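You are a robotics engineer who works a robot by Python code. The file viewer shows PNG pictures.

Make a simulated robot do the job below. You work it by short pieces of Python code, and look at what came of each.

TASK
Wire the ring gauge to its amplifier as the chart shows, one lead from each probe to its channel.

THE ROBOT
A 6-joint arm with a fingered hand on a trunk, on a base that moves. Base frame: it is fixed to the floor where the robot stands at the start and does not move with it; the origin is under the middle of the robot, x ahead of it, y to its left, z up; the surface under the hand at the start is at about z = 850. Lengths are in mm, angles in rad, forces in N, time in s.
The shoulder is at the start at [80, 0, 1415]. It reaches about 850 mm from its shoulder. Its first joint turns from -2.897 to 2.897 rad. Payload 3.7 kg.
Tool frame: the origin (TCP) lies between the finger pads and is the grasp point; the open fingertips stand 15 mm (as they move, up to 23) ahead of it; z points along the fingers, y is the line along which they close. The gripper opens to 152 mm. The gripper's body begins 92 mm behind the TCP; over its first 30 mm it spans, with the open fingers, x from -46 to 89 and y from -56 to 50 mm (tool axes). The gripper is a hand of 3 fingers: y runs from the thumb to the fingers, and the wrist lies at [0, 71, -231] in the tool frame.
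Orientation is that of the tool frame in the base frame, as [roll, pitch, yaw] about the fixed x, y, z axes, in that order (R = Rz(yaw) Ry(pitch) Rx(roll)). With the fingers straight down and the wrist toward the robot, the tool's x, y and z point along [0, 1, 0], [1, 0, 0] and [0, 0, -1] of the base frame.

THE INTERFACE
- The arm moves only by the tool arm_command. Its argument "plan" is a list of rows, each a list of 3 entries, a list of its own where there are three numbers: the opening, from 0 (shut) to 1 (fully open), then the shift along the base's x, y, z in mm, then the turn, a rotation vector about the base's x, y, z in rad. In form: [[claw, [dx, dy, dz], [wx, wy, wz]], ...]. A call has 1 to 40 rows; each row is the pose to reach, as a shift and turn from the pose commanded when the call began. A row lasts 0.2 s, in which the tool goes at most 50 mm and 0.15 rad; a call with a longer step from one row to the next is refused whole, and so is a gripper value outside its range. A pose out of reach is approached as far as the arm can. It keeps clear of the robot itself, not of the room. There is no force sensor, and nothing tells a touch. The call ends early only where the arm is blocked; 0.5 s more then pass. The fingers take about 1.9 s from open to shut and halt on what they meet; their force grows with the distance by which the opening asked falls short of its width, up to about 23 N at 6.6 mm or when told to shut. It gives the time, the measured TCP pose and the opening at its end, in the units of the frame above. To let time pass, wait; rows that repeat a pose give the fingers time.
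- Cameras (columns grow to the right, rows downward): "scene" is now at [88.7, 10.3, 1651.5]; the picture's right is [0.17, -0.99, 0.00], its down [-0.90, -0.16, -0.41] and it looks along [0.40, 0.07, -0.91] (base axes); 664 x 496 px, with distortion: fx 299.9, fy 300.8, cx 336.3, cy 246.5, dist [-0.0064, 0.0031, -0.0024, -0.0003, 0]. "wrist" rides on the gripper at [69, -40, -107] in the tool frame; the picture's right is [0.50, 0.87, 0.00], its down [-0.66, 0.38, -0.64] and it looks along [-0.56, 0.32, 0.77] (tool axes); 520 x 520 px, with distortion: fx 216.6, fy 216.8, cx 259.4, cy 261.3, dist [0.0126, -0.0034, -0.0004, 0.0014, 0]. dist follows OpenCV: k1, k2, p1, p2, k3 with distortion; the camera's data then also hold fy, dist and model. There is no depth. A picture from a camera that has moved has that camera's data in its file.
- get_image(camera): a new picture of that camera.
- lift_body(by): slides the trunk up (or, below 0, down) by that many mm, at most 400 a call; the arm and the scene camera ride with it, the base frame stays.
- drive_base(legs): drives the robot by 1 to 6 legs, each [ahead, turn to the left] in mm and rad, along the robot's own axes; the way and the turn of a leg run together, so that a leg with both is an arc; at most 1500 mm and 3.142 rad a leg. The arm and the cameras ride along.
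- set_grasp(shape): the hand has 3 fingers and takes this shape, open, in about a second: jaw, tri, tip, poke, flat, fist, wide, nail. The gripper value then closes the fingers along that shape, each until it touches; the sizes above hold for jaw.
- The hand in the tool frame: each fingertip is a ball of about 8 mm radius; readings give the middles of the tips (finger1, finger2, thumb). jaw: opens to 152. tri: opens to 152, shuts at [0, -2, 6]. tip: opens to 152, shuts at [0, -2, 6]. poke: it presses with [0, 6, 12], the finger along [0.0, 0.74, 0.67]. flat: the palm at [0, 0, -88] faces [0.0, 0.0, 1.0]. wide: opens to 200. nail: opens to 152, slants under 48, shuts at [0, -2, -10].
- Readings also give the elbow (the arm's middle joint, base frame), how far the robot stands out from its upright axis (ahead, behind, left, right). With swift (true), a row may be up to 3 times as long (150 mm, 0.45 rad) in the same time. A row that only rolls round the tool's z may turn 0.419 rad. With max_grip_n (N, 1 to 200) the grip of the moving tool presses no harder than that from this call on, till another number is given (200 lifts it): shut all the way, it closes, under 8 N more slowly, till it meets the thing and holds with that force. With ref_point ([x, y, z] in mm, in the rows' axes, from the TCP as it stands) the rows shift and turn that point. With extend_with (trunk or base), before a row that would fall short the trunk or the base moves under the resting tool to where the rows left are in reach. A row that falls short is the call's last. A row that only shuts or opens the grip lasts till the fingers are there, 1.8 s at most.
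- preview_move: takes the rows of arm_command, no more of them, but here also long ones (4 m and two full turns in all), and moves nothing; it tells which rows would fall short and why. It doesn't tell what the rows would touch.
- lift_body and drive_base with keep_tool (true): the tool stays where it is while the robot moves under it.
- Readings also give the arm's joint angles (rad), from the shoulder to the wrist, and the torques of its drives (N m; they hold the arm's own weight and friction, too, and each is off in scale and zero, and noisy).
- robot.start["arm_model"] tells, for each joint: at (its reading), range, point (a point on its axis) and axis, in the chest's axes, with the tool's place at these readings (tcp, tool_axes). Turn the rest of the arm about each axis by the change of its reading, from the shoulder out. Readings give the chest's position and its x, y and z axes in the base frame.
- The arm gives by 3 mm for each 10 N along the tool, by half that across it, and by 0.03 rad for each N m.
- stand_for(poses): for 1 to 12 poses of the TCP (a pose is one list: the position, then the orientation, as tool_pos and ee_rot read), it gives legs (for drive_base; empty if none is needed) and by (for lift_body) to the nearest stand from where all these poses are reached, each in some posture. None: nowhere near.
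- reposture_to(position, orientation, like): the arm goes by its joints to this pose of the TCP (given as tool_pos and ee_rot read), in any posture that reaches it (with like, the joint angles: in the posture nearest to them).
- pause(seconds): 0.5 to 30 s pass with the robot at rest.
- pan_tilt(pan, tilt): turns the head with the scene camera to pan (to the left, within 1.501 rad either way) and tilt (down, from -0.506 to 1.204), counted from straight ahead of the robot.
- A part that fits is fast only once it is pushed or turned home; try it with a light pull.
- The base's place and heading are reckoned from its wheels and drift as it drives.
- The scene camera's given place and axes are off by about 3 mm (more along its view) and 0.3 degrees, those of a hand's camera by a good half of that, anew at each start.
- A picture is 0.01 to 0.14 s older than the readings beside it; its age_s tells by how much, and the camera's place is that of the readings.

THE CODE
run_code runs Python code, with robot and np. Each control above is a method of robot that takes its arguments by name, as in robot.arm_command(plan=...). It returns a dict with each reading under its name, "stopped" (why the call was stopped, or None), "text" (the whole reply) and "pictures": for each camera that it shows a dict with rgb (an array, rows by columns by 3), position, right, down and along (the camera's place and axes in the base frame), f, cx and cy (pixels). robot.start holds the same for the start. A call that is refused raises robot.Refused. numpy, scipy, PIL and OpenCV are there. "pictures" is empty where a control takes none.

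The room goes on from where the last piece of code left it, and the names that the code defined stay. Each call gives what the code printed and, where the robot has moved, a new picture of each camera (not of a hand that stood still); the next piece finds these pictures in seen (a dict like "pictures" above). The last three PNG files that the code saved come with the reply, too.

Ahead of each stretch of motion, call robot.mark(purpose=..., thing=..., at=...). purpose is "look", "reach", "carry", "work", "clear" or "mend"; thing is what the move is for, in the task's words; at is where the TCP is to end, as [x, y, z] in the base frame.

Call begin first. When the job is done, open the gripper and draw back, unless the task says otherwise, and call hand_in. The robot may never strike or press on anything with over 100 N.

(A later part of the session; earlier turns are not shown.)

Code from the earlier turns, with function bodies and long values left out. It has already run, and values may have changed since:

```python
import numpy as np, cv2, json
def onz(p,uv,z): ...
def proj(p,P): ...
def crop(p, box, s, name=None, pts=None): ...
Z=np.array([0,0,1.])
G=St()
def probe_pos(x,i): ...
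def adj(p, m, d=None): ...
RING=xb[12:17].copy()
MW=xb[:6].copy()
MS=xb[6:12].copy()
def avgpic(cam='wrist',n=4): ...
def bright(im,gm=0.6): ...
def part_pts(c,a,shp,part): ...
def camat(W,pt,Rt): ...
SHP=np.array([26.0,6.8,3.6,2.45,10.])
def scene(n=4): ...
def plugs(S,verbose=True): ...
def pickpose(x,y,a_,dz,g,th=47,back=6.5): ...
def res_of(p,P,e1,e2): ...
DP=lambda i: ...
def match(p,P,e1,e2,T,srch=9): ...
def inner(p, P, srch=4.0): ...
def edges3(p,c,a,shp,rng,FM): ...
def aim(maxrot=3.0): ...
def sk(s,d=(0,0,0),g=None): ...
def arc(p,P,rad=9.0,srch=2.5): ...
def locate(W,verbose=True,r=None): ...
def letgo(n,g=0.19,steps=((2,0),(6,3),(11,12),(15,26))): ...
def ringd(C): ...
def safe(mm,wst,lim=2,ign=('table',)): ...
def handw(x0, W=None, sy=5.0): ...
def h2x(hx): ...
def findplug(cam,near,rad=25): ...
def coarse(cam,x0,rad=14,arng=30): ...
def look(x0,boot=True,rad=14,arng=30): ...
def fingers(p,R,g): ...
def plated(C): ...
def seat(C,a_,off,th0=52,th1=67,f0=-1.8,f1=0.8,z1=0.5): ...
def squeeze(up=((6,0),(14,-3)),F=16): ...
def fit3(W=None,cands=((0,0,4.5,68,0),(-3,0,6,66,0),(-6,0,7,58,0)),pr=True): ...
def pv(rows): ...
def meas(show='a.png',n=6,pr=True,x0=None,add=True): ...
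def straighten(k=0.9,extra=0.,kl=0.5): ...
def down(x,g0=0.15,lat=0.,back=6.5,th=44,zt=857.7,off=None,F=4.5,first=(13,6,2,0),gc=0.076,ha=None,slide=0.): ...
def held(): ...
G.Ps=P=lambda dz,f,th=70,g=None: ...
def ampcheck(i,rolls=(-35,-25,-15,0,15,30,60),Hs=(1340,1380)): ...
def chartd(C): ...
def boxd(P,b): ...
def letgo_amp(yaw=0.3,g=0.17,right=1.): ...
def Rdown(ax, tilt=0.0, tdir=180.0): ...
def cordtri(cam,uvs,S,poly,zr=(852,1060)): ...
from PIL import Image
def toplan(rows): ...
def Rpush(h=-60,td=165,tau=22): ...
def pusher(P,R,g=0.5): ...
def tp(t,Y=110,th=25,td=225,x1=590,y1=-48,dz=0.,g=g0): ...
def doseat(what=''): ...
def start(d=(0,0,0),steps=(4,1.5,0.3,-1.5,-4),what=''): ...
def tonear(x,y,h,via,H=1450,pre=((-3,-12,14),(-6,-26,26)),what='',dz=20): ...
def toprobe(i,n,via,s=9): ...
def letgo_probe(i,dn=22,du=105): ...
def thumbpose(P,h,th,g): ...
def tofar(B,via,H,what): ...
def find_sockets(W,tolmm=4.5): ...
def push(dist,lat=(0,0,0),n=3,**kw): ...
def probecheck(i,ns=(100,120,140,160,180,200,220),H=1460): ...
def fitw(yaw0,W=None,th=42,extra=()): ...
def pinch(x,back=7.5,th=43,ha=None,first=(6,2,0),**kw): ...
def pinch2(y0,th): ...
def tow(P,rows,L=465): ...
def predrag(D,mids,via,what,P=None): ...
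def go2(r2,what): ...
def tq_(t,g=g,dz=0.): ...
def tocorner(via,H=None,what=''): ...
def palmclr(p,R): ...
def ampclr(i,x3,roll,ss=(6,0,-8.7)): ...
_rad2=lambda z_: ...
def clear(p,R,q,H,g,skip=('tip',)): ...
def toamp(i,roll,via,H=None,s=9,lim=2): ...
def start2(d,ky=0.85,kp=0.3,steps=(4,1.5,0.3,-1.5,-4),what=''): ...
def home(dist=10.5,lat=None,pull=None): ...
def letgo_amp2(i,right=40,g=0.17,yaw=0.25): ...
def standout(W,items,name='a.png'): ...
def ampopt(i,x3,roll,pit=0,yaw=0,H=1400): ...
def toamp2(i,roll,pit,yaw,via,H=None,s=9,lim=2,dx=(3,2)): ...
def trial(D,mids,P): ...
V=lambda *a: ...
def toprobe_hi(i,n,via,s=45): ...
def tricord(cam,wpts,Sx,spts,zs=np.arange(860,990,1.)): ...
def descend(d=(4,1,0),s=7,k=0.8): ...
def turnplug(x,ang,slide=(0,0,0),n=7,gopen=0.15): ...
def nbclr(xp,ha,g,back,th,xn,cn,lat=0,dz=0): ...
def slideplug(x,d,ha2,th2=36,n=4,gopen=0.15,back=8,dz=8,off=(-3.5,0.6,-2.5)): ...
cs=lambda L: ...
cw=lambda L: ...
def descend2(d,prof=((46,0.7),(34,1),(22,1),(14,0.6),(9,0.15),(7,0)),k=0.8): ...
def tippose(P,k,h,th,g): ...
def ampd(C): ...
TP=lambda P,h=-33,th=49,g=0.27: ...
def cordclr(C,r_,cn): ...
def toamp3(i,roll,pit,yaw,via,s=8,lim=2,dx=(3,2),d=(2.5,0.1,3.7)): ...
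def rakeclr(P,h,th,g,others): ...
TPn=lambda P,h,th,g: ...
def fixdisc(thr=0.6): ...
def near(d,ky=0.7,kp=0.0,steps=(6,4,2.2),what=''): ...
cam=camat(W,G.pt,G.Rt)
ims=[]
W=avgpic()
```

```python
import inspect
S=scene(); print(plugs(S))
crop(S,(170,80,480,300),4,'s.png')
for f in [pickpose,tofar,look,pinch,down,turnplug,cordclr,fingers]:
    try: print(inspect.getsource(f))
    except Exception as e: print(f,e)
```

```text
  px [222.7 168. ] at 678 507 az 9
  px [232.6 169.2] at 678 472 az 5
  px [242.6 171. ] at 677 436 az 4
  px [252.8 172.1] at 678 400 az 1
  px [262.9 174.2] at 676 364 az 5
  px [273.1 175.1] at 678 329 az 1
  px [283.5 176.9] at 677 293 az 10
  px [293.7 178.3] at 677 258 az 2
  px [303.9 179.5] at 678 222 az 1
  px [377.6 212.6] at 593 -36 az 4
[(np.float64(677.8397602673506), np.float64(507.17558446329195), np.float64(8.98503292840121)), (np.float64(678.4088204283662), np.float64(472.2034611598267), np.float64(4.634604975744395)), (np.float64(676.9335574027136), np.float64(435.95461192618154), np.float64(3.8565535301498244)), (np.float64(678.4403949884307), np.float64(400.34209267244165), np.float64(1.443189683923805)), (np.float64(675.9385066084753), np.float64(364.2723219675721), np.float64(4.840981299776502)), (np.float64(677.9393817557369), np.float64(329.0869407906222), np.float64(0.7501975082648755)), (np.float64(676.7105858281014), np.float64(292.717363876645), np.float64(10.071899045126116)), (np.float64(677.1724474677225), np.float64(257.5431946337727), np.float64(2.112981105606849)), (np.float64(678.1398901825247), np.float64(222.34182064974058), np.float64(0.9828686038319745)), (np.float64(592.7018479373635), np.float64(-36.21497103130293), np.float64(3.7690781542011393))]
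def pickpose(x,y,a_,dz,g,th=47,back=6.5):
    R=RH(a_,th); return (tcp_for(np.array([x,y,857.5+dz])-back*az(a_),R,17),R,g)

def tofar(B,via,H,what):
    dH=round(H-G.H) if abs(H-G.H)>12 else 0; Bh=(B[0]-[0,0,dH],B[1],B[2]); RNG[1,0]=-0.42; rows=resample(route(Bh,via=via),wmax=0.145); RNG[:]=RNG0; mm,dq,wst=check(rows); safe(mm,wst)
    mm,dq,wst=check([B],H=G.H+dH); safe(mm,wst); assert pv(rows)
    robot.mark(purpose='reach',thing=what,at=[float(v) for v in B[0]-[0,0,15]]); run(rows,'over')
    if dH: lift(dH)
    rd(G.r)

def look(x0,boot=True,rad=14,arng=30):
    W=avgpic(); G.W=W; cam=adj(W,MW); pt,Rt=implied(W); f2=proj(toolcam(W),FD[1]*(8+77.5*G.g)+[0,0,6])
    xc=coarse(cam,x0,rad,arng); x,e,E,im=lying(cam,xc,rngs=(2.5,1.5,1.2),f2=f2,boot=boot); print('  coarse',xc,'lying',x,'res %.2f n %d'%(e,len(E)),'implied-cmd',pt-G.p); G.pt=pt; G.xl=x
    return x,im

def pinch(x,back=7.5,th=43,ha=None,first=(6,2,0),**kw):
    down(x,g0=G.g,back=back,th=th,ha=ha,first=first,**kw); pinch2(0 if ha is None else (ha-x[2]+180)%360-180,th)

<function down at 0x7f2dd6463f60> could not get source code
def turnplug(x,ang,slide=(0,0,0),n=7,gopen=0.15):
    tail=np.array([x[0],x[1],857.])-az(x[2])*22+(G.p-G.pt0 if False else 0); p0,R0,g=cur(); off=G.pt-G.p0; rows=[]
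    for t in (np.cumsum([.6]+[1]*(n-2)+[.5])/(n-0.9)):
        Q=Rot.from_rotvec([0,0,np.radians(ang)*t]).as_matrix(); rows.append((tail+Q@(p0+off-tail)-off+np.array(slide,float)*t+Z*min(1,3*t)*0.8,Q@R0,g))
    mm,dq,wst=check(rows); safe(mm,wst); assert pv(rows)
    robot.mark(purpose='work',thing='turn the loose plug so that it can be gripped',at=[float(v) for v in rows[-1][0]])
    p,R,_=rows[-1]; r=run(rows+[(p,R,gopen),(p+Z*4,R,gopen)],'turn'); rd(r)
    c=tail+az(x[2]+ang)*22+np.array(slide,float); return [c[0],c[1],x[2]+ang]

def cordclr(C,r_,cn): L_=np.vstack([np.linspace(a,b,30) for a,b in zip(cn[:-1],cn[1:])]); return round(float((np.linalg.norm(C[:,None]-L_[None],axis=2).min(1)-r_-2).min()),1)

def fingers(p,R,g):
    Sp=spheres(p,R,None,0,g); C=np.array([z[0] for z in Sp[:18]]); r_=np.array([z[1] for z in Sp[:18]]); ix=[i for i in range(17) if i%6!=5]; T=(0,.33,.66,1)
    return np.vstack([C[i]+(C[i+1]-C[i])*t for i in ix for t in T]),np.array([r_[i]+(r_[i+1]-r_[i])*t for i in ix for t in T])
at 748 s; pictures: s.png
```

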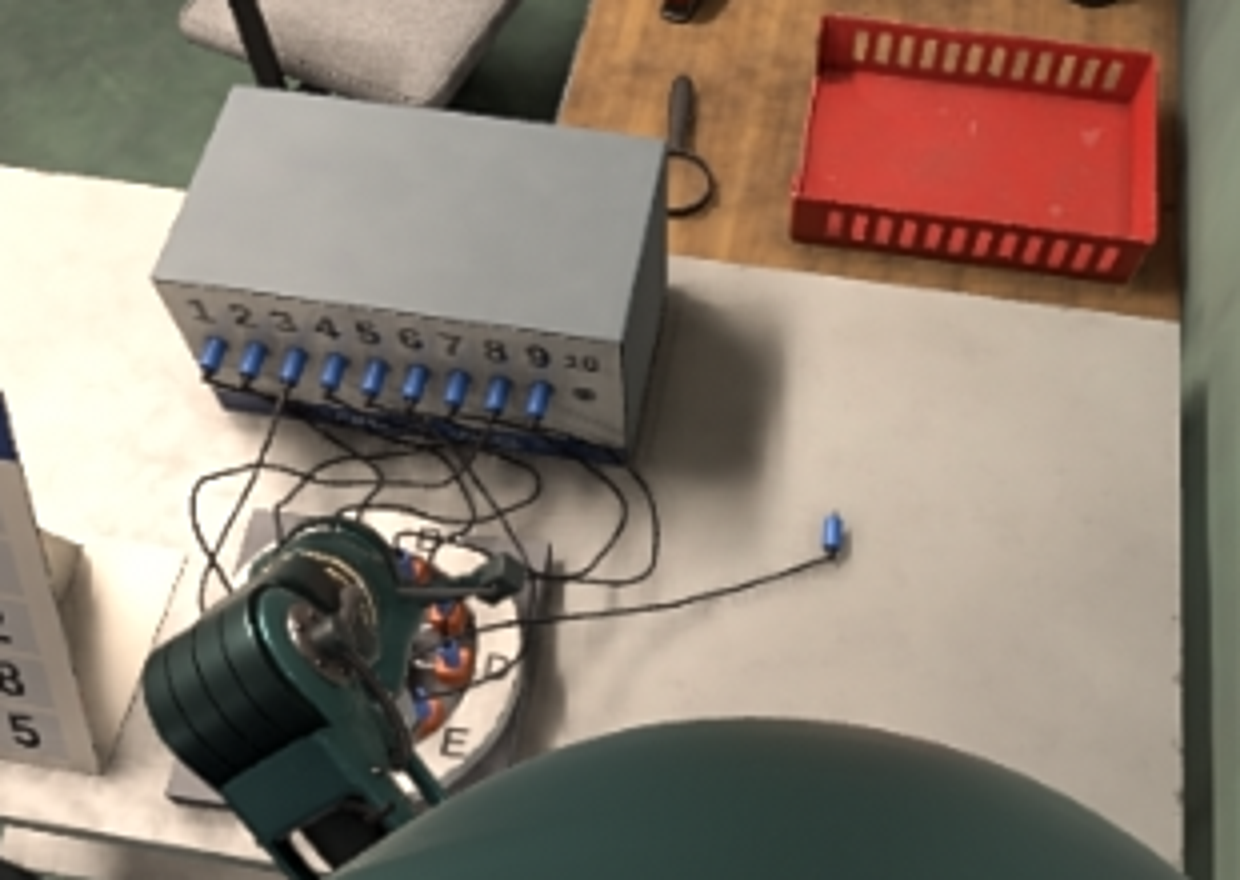

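```python
print(G.H,G.p,G.g)
crop(S,(340,190,400,240),14,'s2.png')
```

```text
1458.6 [ 341.92  250.96 1032.73] 0.16
at 748 s; pictures: s2.png
```

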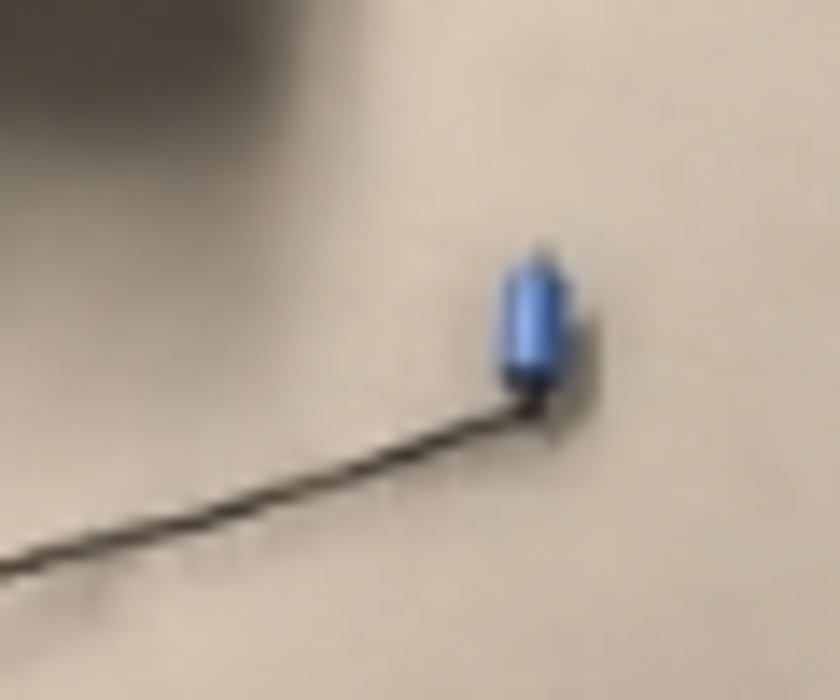

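```python
what='last lead: loose plug for channel 10'
B=pickpose(592.5,-36.2,0,17,0.16,th=43,back=7)
tofar(B,[(430,150,1055),(540,10,985)],G.H,what)
x,im=look([592.7,-36.2,4]); Image.fromarray(im).save('a.png')
Image.fromarray(bright(crop(G.W,(0,0,520,520),2),0.7)).save('w.png')
```

```text
rows 30 margin 0.27 max dq 0.13 q end [ 0.25  0.29  1.16  0.68 -1.34  0.44] {'table': (16, 'knuck', 29)}
rows 1 margin 0.66 max dq 0.00 q end [ 0.25  0.29  1.16  0.68 -1.34  0.44] {'table': (16, 'knuck', 0)}
every row is in reach
over t 754.3 pos [583.3 -36.2 882.8] err [-4.12  0.   -2.1 ] rot err [-0.   -0.09  0.17] gap 24.3 H 1458.3 q [ 0.26  0.28  1.18  0.68 -1.34  0.44]
   tips [[19.1, -0.1, 5.8], [-10.8, 17.9, 6.0], [-10.1, -17.4, 6.3]] pinch 35.3 gap 24.3 tq [1.2, 9.06, 1.85, 4.18, 0.85, 0.2, 0.06]
  coarse [592.55 -37.82   1.63] lying [592.63 -38.12   2.98] res 0.24 n 98 implied-cmd [-3.58  0.17 -1.31]
at 754 s; pictures: scene, wrist, a.png, w.png
```

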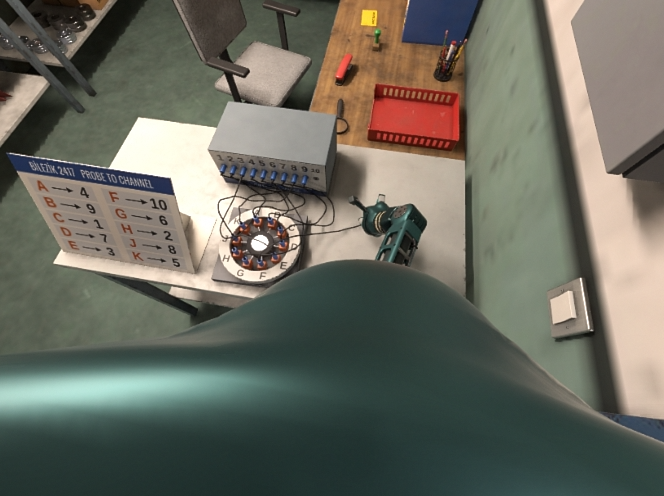

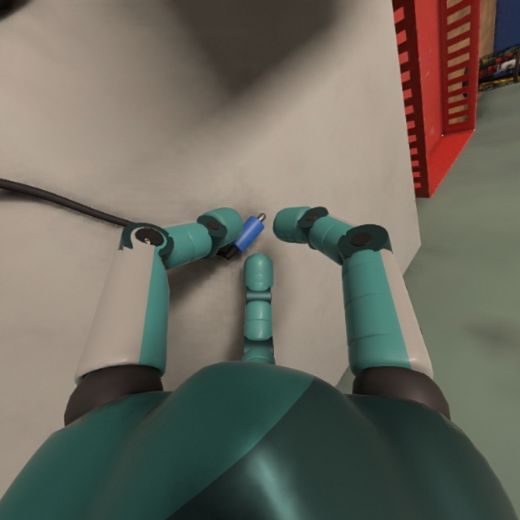

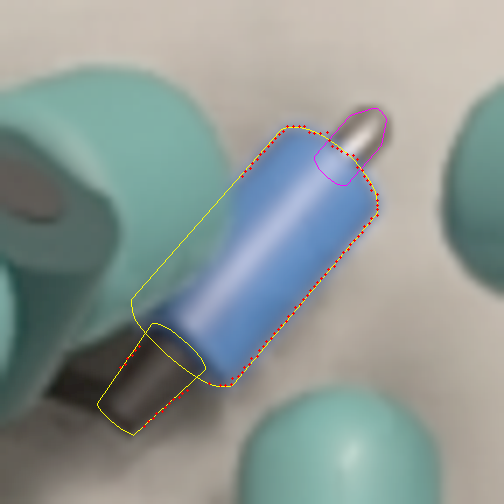

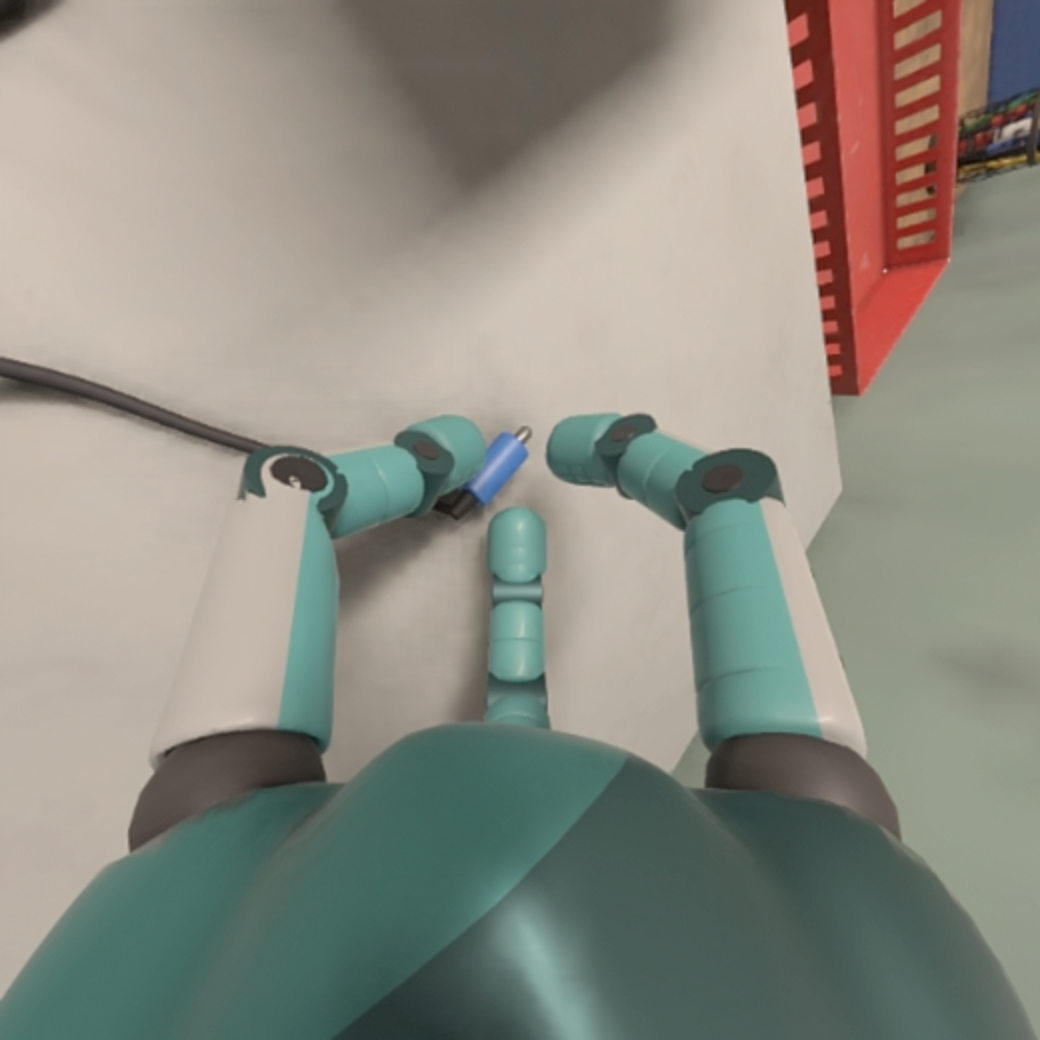

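```python
cam=adj(G.W,MW)
uvs=np.array([[455,512],[265,447],[180,420],[100,393],[0,367]])/2.
for z in (854.5,):
    print([np.round(onz(cam,uv,z),1) for uv in uvs])
# scene line
sl=np.array([[535,405],[380,460],[200,520],[0,570]])/14.+[340,190]-0.5
try: Sc=adj(S,MS)
except Exception as e: print(e); Sc=S
def d2l(q):
    L_=np.vstack([np.linspace(a,b,60) for a,b in zip(sl[:-1],sl[1:])]); return np.linalg.norm(L_-q,axis=1).min()
cp=[]
for uv in uvs:
    zs=np.arange(850,900,0.25); P_=[onz(cam,uv,z) for z in zs]; d=[d2l(proj(Sc,p_)) for p_ in P_]; k=int(np.argmin(d)); print(np.round(P_[k],1),round(d[k],2)); cp.append(P_[k])
cp=np.array(cp)
print([np.round(onz(Sc,uv,856),1) for uv in sl])
for ha in (3,-4,-10):
  for back in (7,8.3):
    B=pickpose(x[0],x[1],ha,0,0.16,th=43,back=back)
    print(ha,back,[cordclr(*fingers(B[0],B[1],g),cp) for g in (0.16,0.1,0.06)])
```

```text
[array([571.9, -41. , 854.5]), array([543.2,  15.2, 854.5]), array([534.2,  31.7, 854.5]), array([527.5,  44.8, 854.5]), array([519.4,  57.2, 854.5])]
[571.4 -40.1 856.2] 0.92
[543.4  14.6 850. ] 0.74
[534.1  31.7 850. ] 0.9
[527.2  45.1 850. ] 0.77
[518.8  58.  850. ] 0.19
[array([568.8, -38.6, 856. ]), array([549.1,  -6.2, 856. ]), array([527.6,  31.1, 856. ]), array([508. ,  72.6, 856. ])]
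3 7 [1.1, 1.7, 2.1]
3 8.3 [0.3, 0.9, 1.3]
-4 7 [4.9, 5.2, 5.2]
-4 8.3 [4.2, 4.3, 4.4]
-10 7 [6.3, 4.3, 3.3]
-10 8.3 [5.6, 3.6, 2.5]
at 754 s; pictures: none, as the robot has not moved
```

```python
robot.mark(purpose='reach',thing=what,at=[float(v) for v in pickpose(x[0],x[1],-4,0,0.16,th=43,back=8.3)[0]])
pinch(x,back=8.3,th=43,ha=x[2]-7,first=(10,5,2,0))
```

```text
pinch t 756.5 pos [586.4 -37.3 869.2] err [-3.08  1.53 -0.27] rot err [ 0.11 -0.35  0.04] gap 15.9 H 1459.0 q [ 0.24  0.28  1.11  0.69 -1.24  0.47]
   tips [[9.5, 0.6, 3.3], [-8.4, 14.0, 6.0], [-6.9, -12.4, 5.4]] pinch 26.4 gap 15.9 tq [1.09, 8.37, 1.74, 2.65, 0.4, 0.41, 0.22]
  x3 [-10.8    1.05  10.04  38.82  -6.88] res 0.15 n 46/32 tipdist [14.88 13.15 13.36] delta -2.2 back 7.8 pin [13.6  -2.72 25.63]
lift t 757.5 pos [585.6 -38.3 883.7] err [-3.88  0.53 -2.77] rot err [ 0.13 -0.06  0.06] gap 14.8 H 1458.6 q [ 0.24  0.27  1.2   0.67 -1.3   0.52]
   tips [[11.9, -0.8, 4.5], [-8.4, 14.0, 6.0], [-7.2, -13.2, 5.7]] pinch 27.2 gap 14.8 tq [-0.01, 9.32, 1.95, 4.43, 0.79, 0.38, 0.15]
  x3 [-11.19   0.76  10.35  42.29  -5.5 ] res 0.21 n 54/33 tipdist [16.66 13.5  13.93] delta -2.4 back 7.9 pin [12.26 -2.3  27.34]
at 758 s; pictures: scene, wrist, a.png
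```

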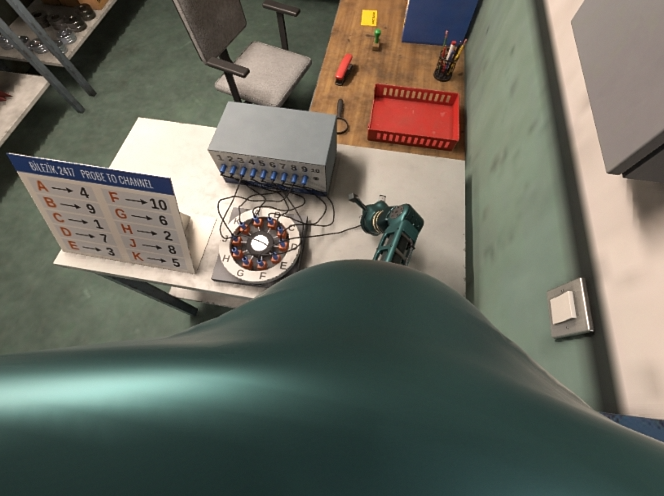

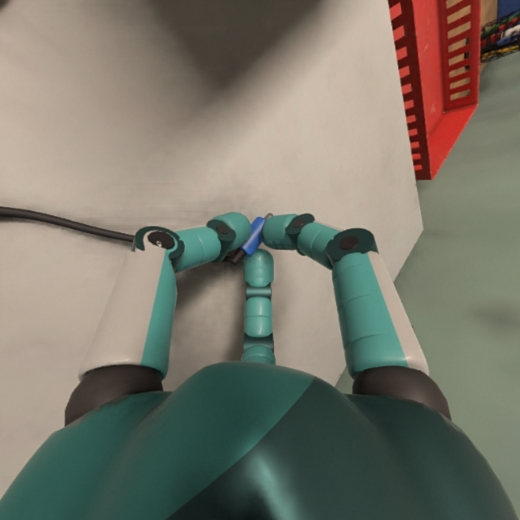

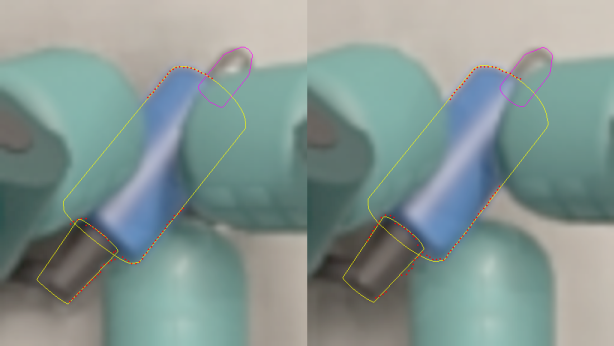

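```python
try: tocorner(via=[(575,0,970),(592,80,1042)],what=what)
except RuntimeError as e: print('ERR',e)
```

```text
rows 9 margin 0.14 max dq 0.15 q end [ 0.03  0.52  1.29  0.78 -1.81  0.23] {'amp': (18, 'knuck', 8), 'table': (36, 'knuck', 0)}
every row is in reach
to corner t 759.8 pos [ 621.3  134.4 1036.8] err [-5.22  0.81 -2.39] rot err [ 0.01 -0.35  0.05] gap 13.5 H 1458.6 q [ 0.03  0.5   1.32  0.78 -1.82  0.24]
   tips [[10.2, 0.1, 3.4], [-8.4, 14.0, 6.0], [-7.5, -12.0, 6.1]] pinch 26.1 gap 13.5 tq [0.2, 11.03, 2.1, 4.01, 1.1, 0.51, 0.09]
  x3 [-11.54   0.67  10.83  43.3   -3.79] res 0.13 n 47/45 tipdist [16.82 13.61 12.78] delta -2.4 back 8.2 pin [11.94 -1.47 28.12]
[-4.19  0.6  -1.55]
at 760 s; pictures: scene, wrist, b.png
```

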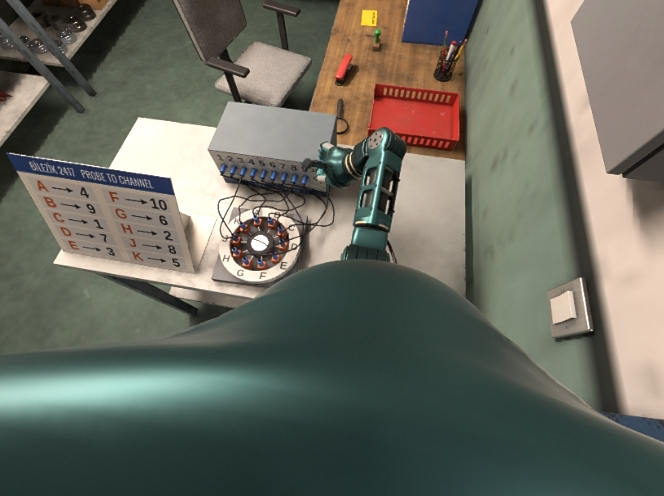

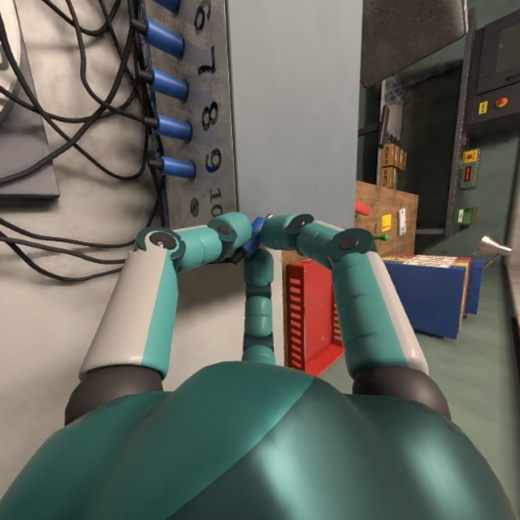

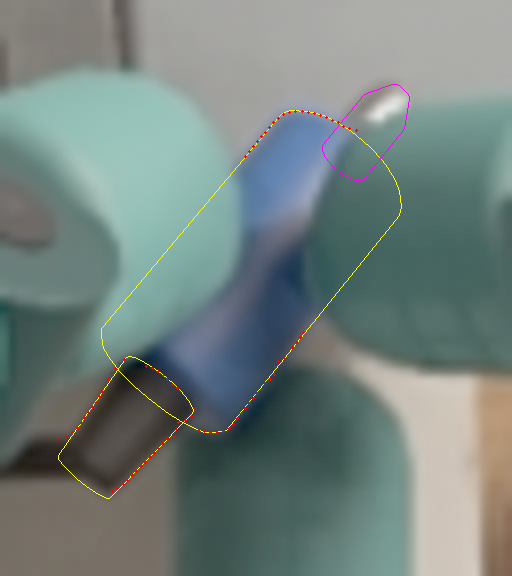

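```python
OFFS=np.array([-3.6,0.5,-1.0]); doseat(what)
x3=G.x3.copy(); x3[3]+=3; x3[4]+=2
for o in [(-18,2,0.5),(-25,2,0),(-10,2,0),(-18,0,0)]: print(o,ampopt(9,x3,*o,H=G.H))
```

```text
touch t 760.7 pos [ 621.8  134.9 1028.2] err [-5.14  1.29 -1.78] rot err [0.01 0.01 0.08] gap 13.5 H 1459.0 q [ 0.04  0.5   1.28  0.79 -1.78  0.2 ]
press t 761.9 pos [ 623.1  132.9 1018.4] err [-3.73 -0.62 -1.59] rot err [-0.14 -0.07  0.25] gap 13.6 H 1458.9 q [ 0.1   0.41  1.2   0.95 -1.58 -0.12]
   tips [[16.8, -0.3, 7.0], [-8.4, 14.0, 6.0], [-7.5, -12.0, 6.1]] pinch 26.1 gap 13.6 tq [1.04, 8.74, 2.15, 2.96, 0.61, 0.21, 0.28]
  x3 [ 0.76  1.01  5.3  67.35 -9.3 ] res 0.27 n 72/53 tipdist [14.4  14.89 15.44] pin tip [10.95 -3.32 30.41] 
squeeze t 763.3 pos [ 620.   133.5 1030.1] err [-4.54  1.91 -4.59] rot err [-0.21 -0.01  0.23] gap 13.7 H 1458.9 q [ 0.1   0.39  1.28  0.96 -1.61 -0.07]
   tips [[14.1, 0.5, 5.7], [-6.8, 10.8, 4.2], [-5.2, -9.9, 5.0]] pinch 20.9 gap 13.7 tq [0.94, 11.04, 2.13, 3.75, 1.42, 0.51, 0.06]
  x3 [ 1.74  0.73  3.21 73.43 -4.09] res 0.27 n 49/51 tipdist [11.97 12.43 12.58] pin tip [ 8.77 -1.03 29.63] 
(-18, 2, 0.5) ({}, np.float64(5.3), np.float64(4.1), np.float64(0.82), {})
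(-25, 2, 0) ({}, np.float64(8.1), np.float64(4.1), np.float64(0.8), {})
(-10, 2, 0) ({}, np.float64(1.7), np.float64(4.0), np.float64(0.82), {})
(-18, 0, 0) ({}, np.float64(6.0), np.float64(4.4), np.float64(0.77), {})
at 763 s; pictures: scene, wrist, a.png
```

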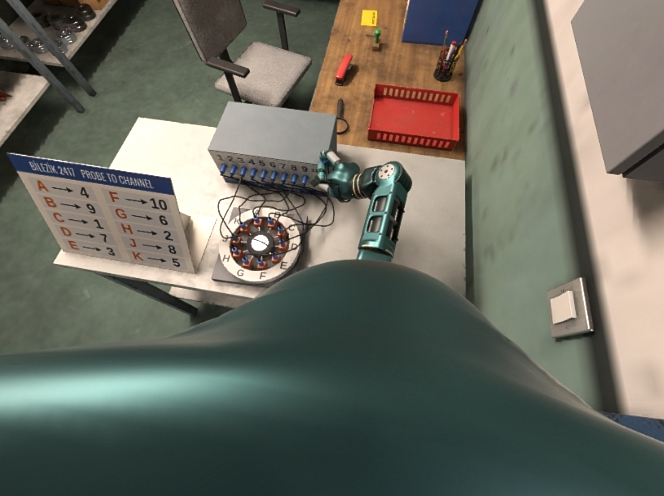

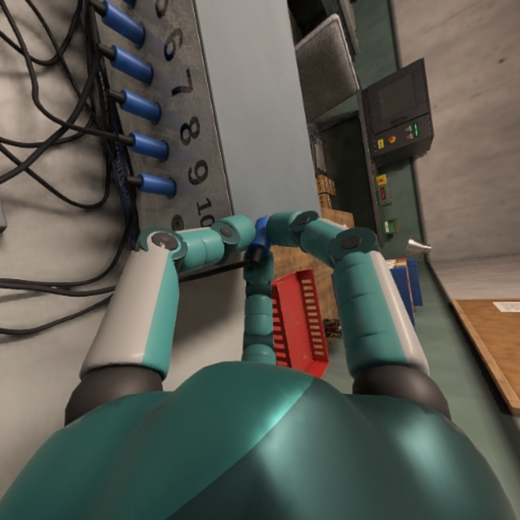

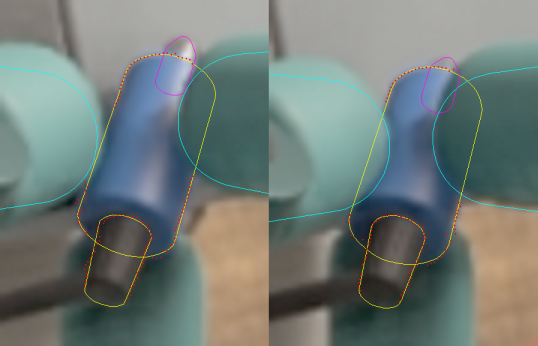

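```python
e=toamp3(9,-20,2,0.5,[(598,135,1040),(586,155,1005)])
```

```text
rows 10 margin 0.36 max dq 0.24 q end [-0.45  0.12  1.33  0.02 -0.62  0.94] {'amp': (19, 'knuck', 0), 'plate': (41, 'fing', 9), 'ring': (32, 'fing', 9), 'c7': (33, 'knuck', 9), 'p2': (20, 'palm', 7), 'p1': (34, 'cam', 9), 'p4': (20, 'palm', 5), 'c8': (8, 'knuck', 9), 'p0': (58, 'cam', 9), 'p3': (20, 'palm', 5)}
every row is in reach
to ch t 765.8 pos [586.3 166.3 946.6] err [-4.32  0.15 -2.24] rot err [-0.16 -0.16  0.31] gap 14.1 H 1458.8 q [-0.46  0.1   1.35  0.01 -0.61  0.95]
   tips [[13.7, -0.1, 4.6], [-6.8, 10.8, 4.2], [-5.1, -9.9, 4.0]] pinch 20.8 gap 14.1 tq [1.36, 7.63, 1.58, 4.6, 0.07, 1.43, 0.04]
  x3 [ 1.54  0.61  3.47 75.01 -4.89] res 0.32 n 47/49 tipdist [12.18 12.44 12.35] pin tip [ 7.98 -1.51 30.04] 
  locate  arc 39 sd [0.65 0.43 0.3 ] res 0.8 tool-cmd [-6.02  0.59 -2.03]
  tip-socket [-11.34   1.79   1.31] axis off 4.0 deg [ 1.    0.07 -0.03]
palm {}
at 766 s; pictures: scene, wrist, a.png, s.png
```

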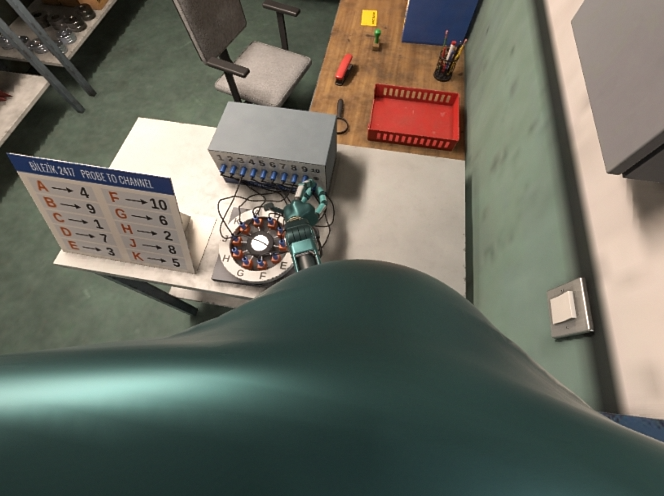

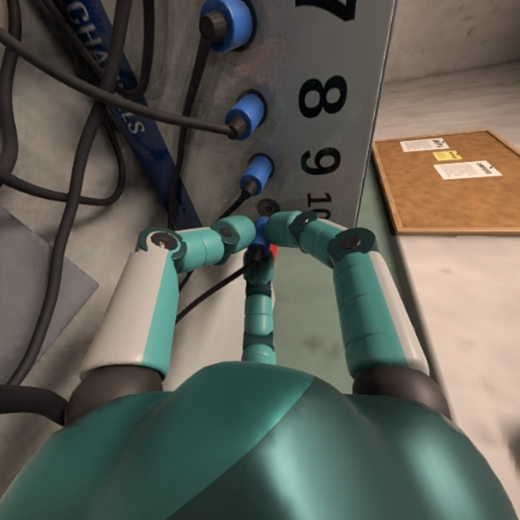

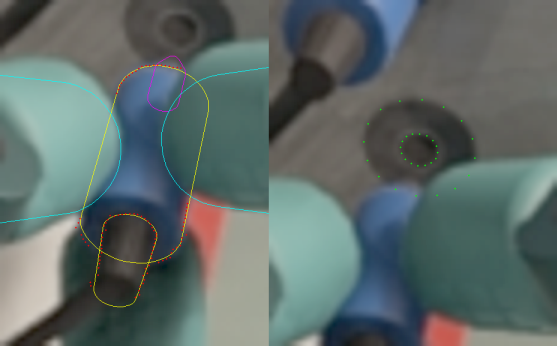

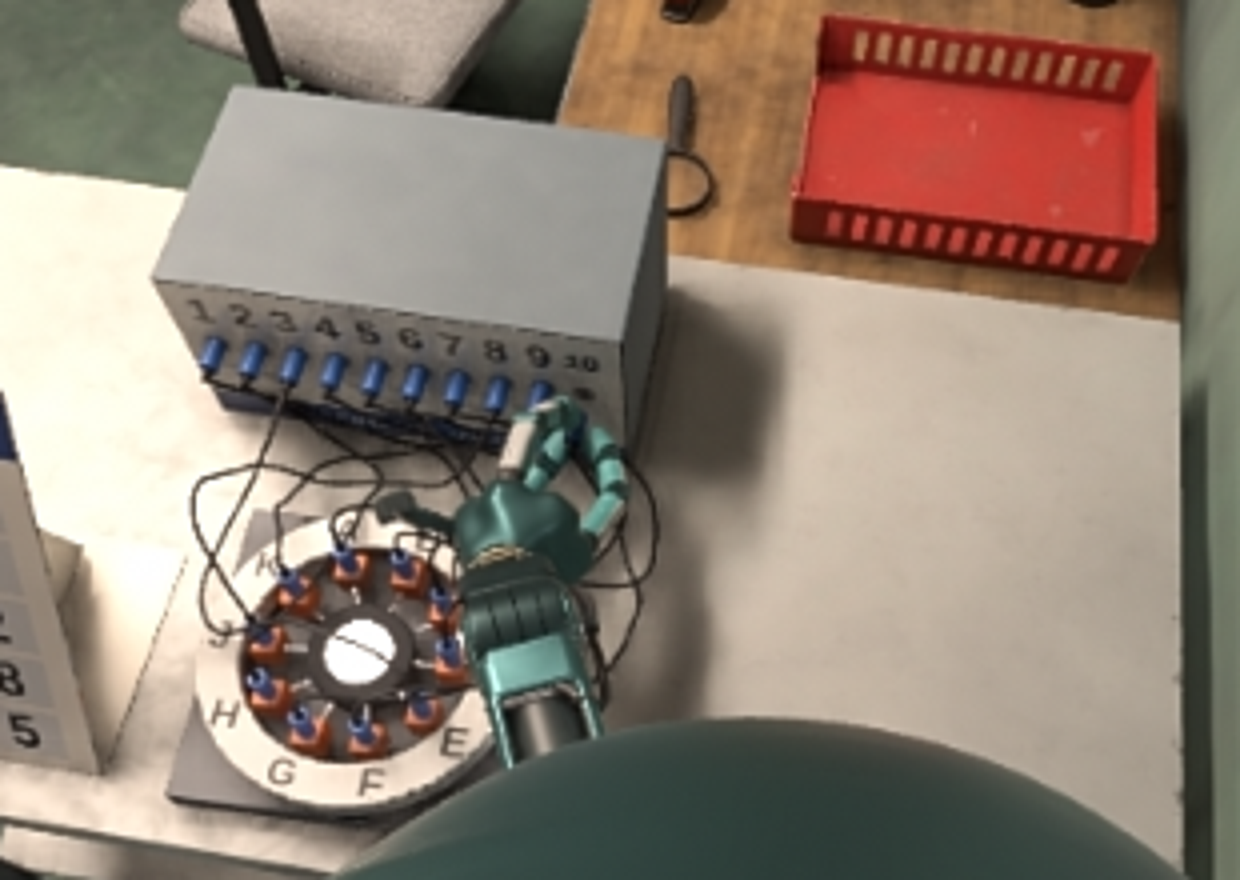

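```python
what='plug into channel 10'
e=near(V(0,0.7,0.6),what=what,steps=(7,4,2,1.2))
```

```text
rows 5 margin 0.78 max dq 0.04 q end [-0.45  0.19  1.24 -0.04 -0.59  1.02] {'amp': (1, 'knuck', 4), 'plate': (42, 'fing', 0), 'ring': (33, 'fing', 0), 'c7': (25, 'fing', 4), 'p2': (20, 'palm', 0), 'c6': (51, 'fing', 4), 'p1': (34, 'cam', 0), 'c8': (4, 'knuck', 4), 'p0': (56, 'cam', 0), 'p3': (33, 'flange', 0)}
near t 766.8 pos [595.  167.5 946.5] err [-5.76  1.06 -1.63] rot err [-0.11 -0.17  0.46] gap 14.2 H 1458.8 q [-0.47  0.15  1.28 -0.07 -0.6   1.04]
   tips [[13.7, -0.1, 4.6], [-6.8, 10.8, 4.2], [-5.1, -9.9, 4.0]] pinch 20.8 gap 14.2 tq [1.31, 8.52, 2.1, 4.42, 0.05, 1.26, 0.03]
  x3 [ 1.65  0.72  3.66 73.94 -5.87] res 0.37 n 43/52 tipdist [12.02 12.3  12.48] pin tip [ 8.58 -1.86 30.05] 
  locate  arc 24 sd [0.68 0.5  0.33] res 0.8 tool-cmd [-5.18  1.01 -2.66]
  tip-socket [-0.17  1.76  0.39] axis off 2.8 deg [ 1.    0.05 -0.02]
at 767 s; pictures: scene, wrist, a.png
```

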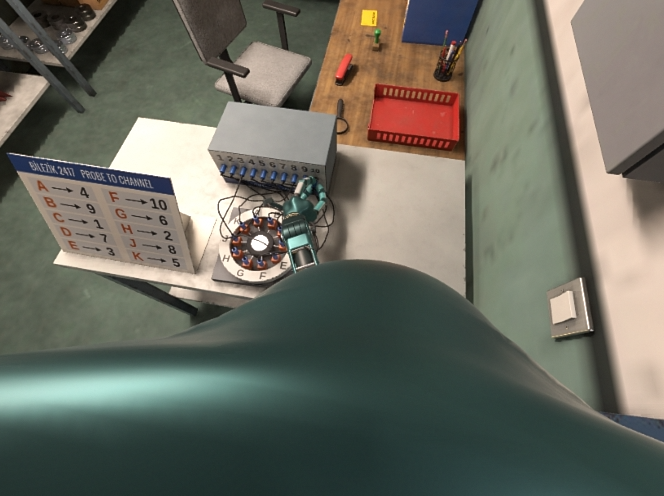

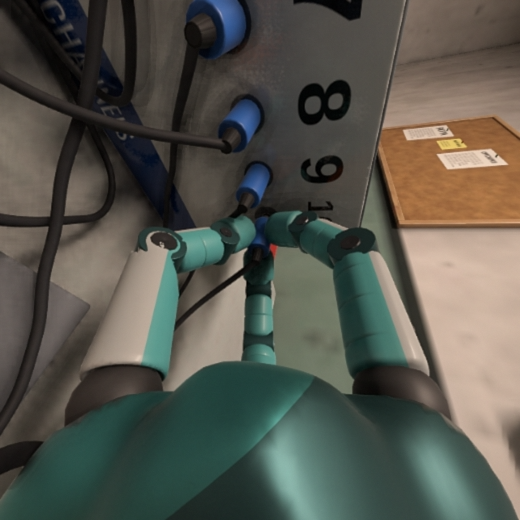

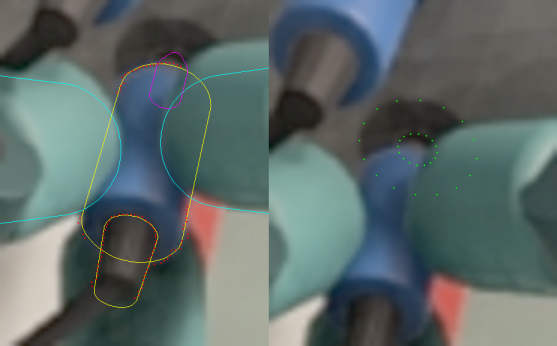

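```python
G.off=G.pt-G.p+[-0.8,0,0]; push(5,(0,-0.7,-0.1),n=4); e=meas()
```

```text
push t 768.0 pos [598.9 167.4 946.4] err [-6.86  1.64 -1.63] rot err [-0.14 -0.26  0.5 ] gap 14.2 H 1458.6 q [-0.47  0.16  1.27 -0.05 -0.59  1.03]
   tips [[13.7, -0.1, 4.6], [-6.8, 10.8, 4.2], [-5.6, -9.0, 3.4]] pinch 19.9 gap 14.2 tq [2.53, 8.98, 2.15, 4.44, -0.17, 1.29, 0.12]
  x3 [ 1.36  0.63  3.4  74.5  -5.64] res 0.25 n 47/50 tipdist [12.31 12.25 12.11] pin tip [ 7.98 -1.82 29.88] 
  locate  arc 20 sd [0.68 0.5  0.33] res 0.6 tool-cmd [-6.49  1.07 -2.32]
  tip-socket [3.2  0.99 0.15] axis off 2.7 deg [ 1.    0.04 -0.02]
at 768 s; pictures: scene, wrist, a.png
```

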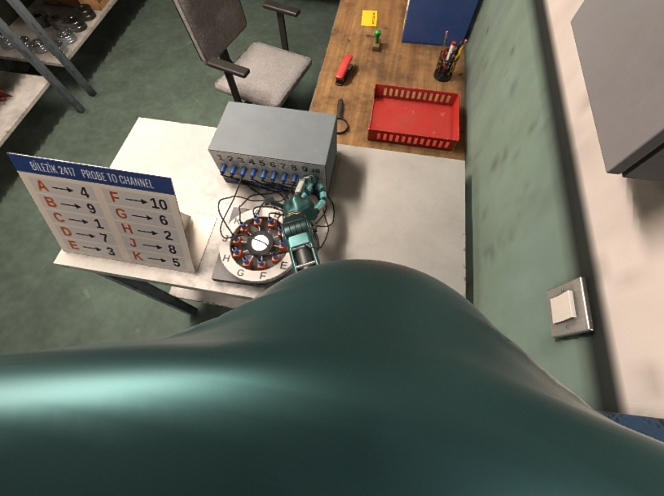

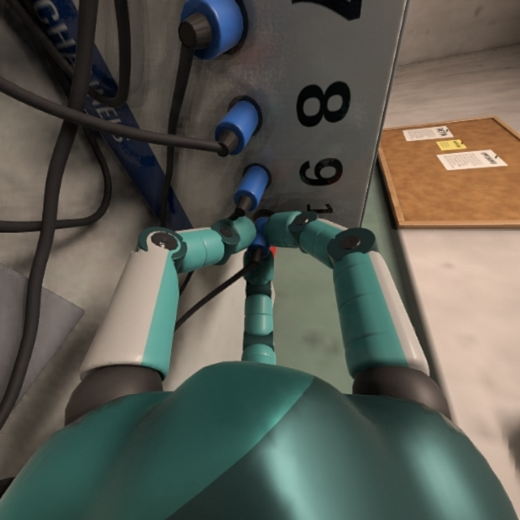

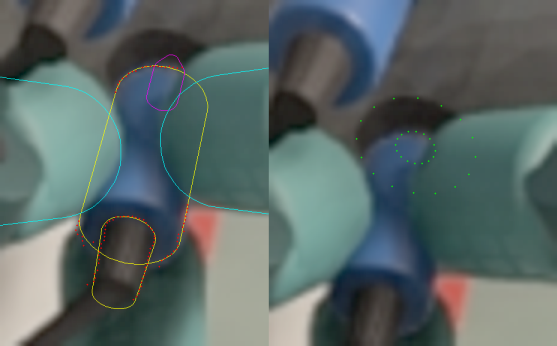

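```python
print(home(9.6,lat=(0,0.2,-0.7),pull=5.0))
```

```text
push t 769.2 pos [607.  167.2 945.8] err [-8.36  1.22 -1.53] rot err [-0.14 -0.26  0.5 ] gap 13.8 H 1457.9 q [-0.46  0.18  1.23 -0.04 -0.58  1.01]
   tips [[13.7, -0.1, 4.6], [-5.5, 11.1, 4.2], [-5.5, -9.3, 5.3]] pinch 20.5 gap 13.8 tq [3.5, 10.07, 2.06, 5.04, -0.37, 1.42, 0.14]
  x3 [ 1.47  0.59  3.26 72.19 -5.98] res 0.27 n 40/51 tipdist [12.1  12.19 12.1 ] pin tip [ 9.   -1.99 29.44] 
  locate d8 arc 0 sd [0.76 0.47 0.25] res 0.2 tool-cmd [-9.56  1.66 -2.54]
  tip-socket [9.59 2.3  0.23] axis off 3.5 deg [1.   0.06 0.01]
  depth 9.6, give 3.6
push t 770.1 pos [605.4 167.  945.5] err [-1.39  1.04 -1.83] rot err [-0.19 -0.39  0.4 ] gap 13.5 H 1457.3 q [-0.46  0.17  1.25 -0.05 -0.58  1.02]
   tips [[13.7, -0.1, 4.6], [-5.5, 11.1, 4.2], [-5.5, -9.3, 5.3]] pinch 20.5 gap 13.5 tq [0.44, 6.89, 1.73, 2.81, 0.3, 0.57, 0.26]
  x3 [ 1.38  0.55  4.27 72.12 -7.03] res 0.35 n 43/48 tipdist [12.19 12.09 12.05] pin tip [ 9.23 -2.61 30.34] 
  locate d8 arc 0 sd [0.77 0.48 0.25] res 0.1 tool-cmd [-1.39  0.9  -2.15]
  tip-socket [10.14  2.09  0.46] axis off 4.5 deg [1.   0.08 0.01]
  pulled: depth 10.2, give -4.6
True
at 770 s; pictures: scene, wrist, a.png
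```

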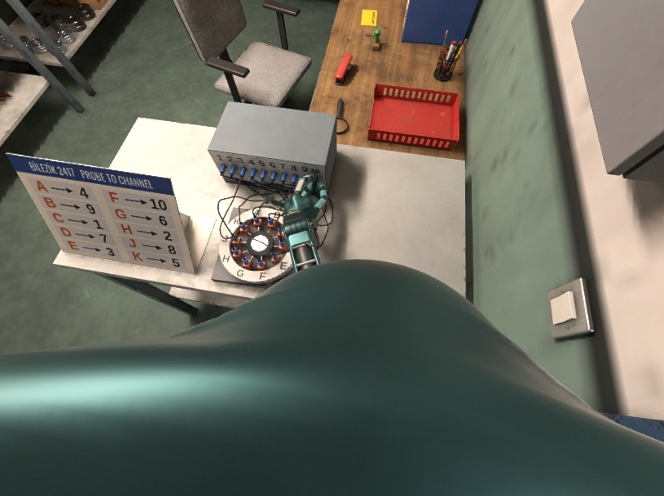

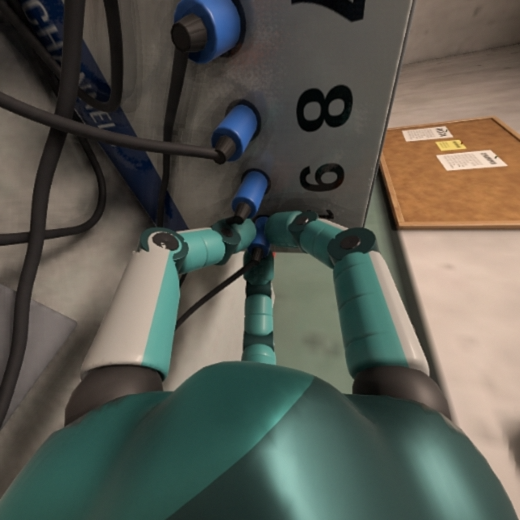

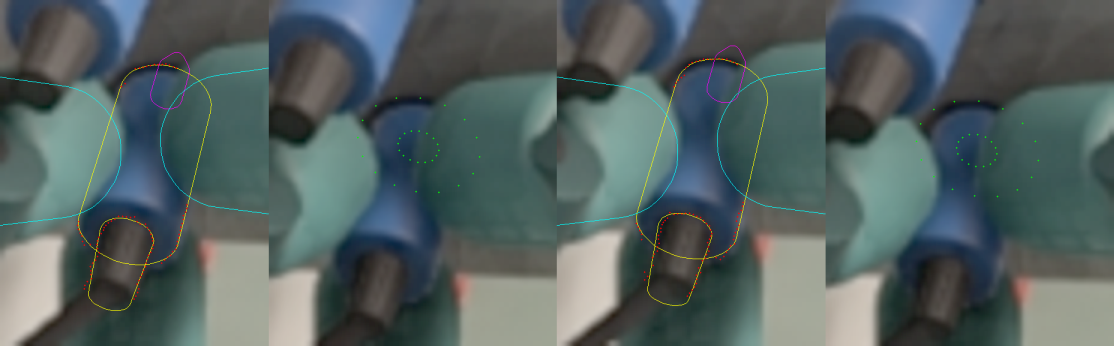

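```python
letgo_amp2(9); standout(G.W,[('c',7),('c',8),('c',9)])
```

```text
rows 7 margin 0.60 max dq 0.16 q end [-0.19  0.11  1.81  0.4  -1.4   0.58] {'amp': (4, 'knuck', 0), 'table': (58, 'fing', 1), 'plate': (42, 'fing', 1), 'ring': (34, 'palm', 0), 'c7': (27, 'fing', 0), 'p2': (20, 'palm', 0), 'p5': (20, 'palm', 4), 'c6': (52, 'fing', 0), 'c9': (6, 'knuck', 0), 'p1': (38, 'cam', 0), 'p4': (20, 'palm', 3), 'c8': (5, 'knuck', 0), 'p3': (20, 'palm', 2), 'p6': (20, 'palm', 3)}
every row is in reach
let go t 772.4 pos [ 569.7  127.3 1017.4] err [-5.09  1.34 -1.93] rot err [ 0.14 -0.23  0.17] gap 24.2 H 1457.9 q [-0.19  0.09  1.82  0.4  -1.39  0.58]
at 772 s; pictures: scene, wrist, w.png, s.png, a.png
```

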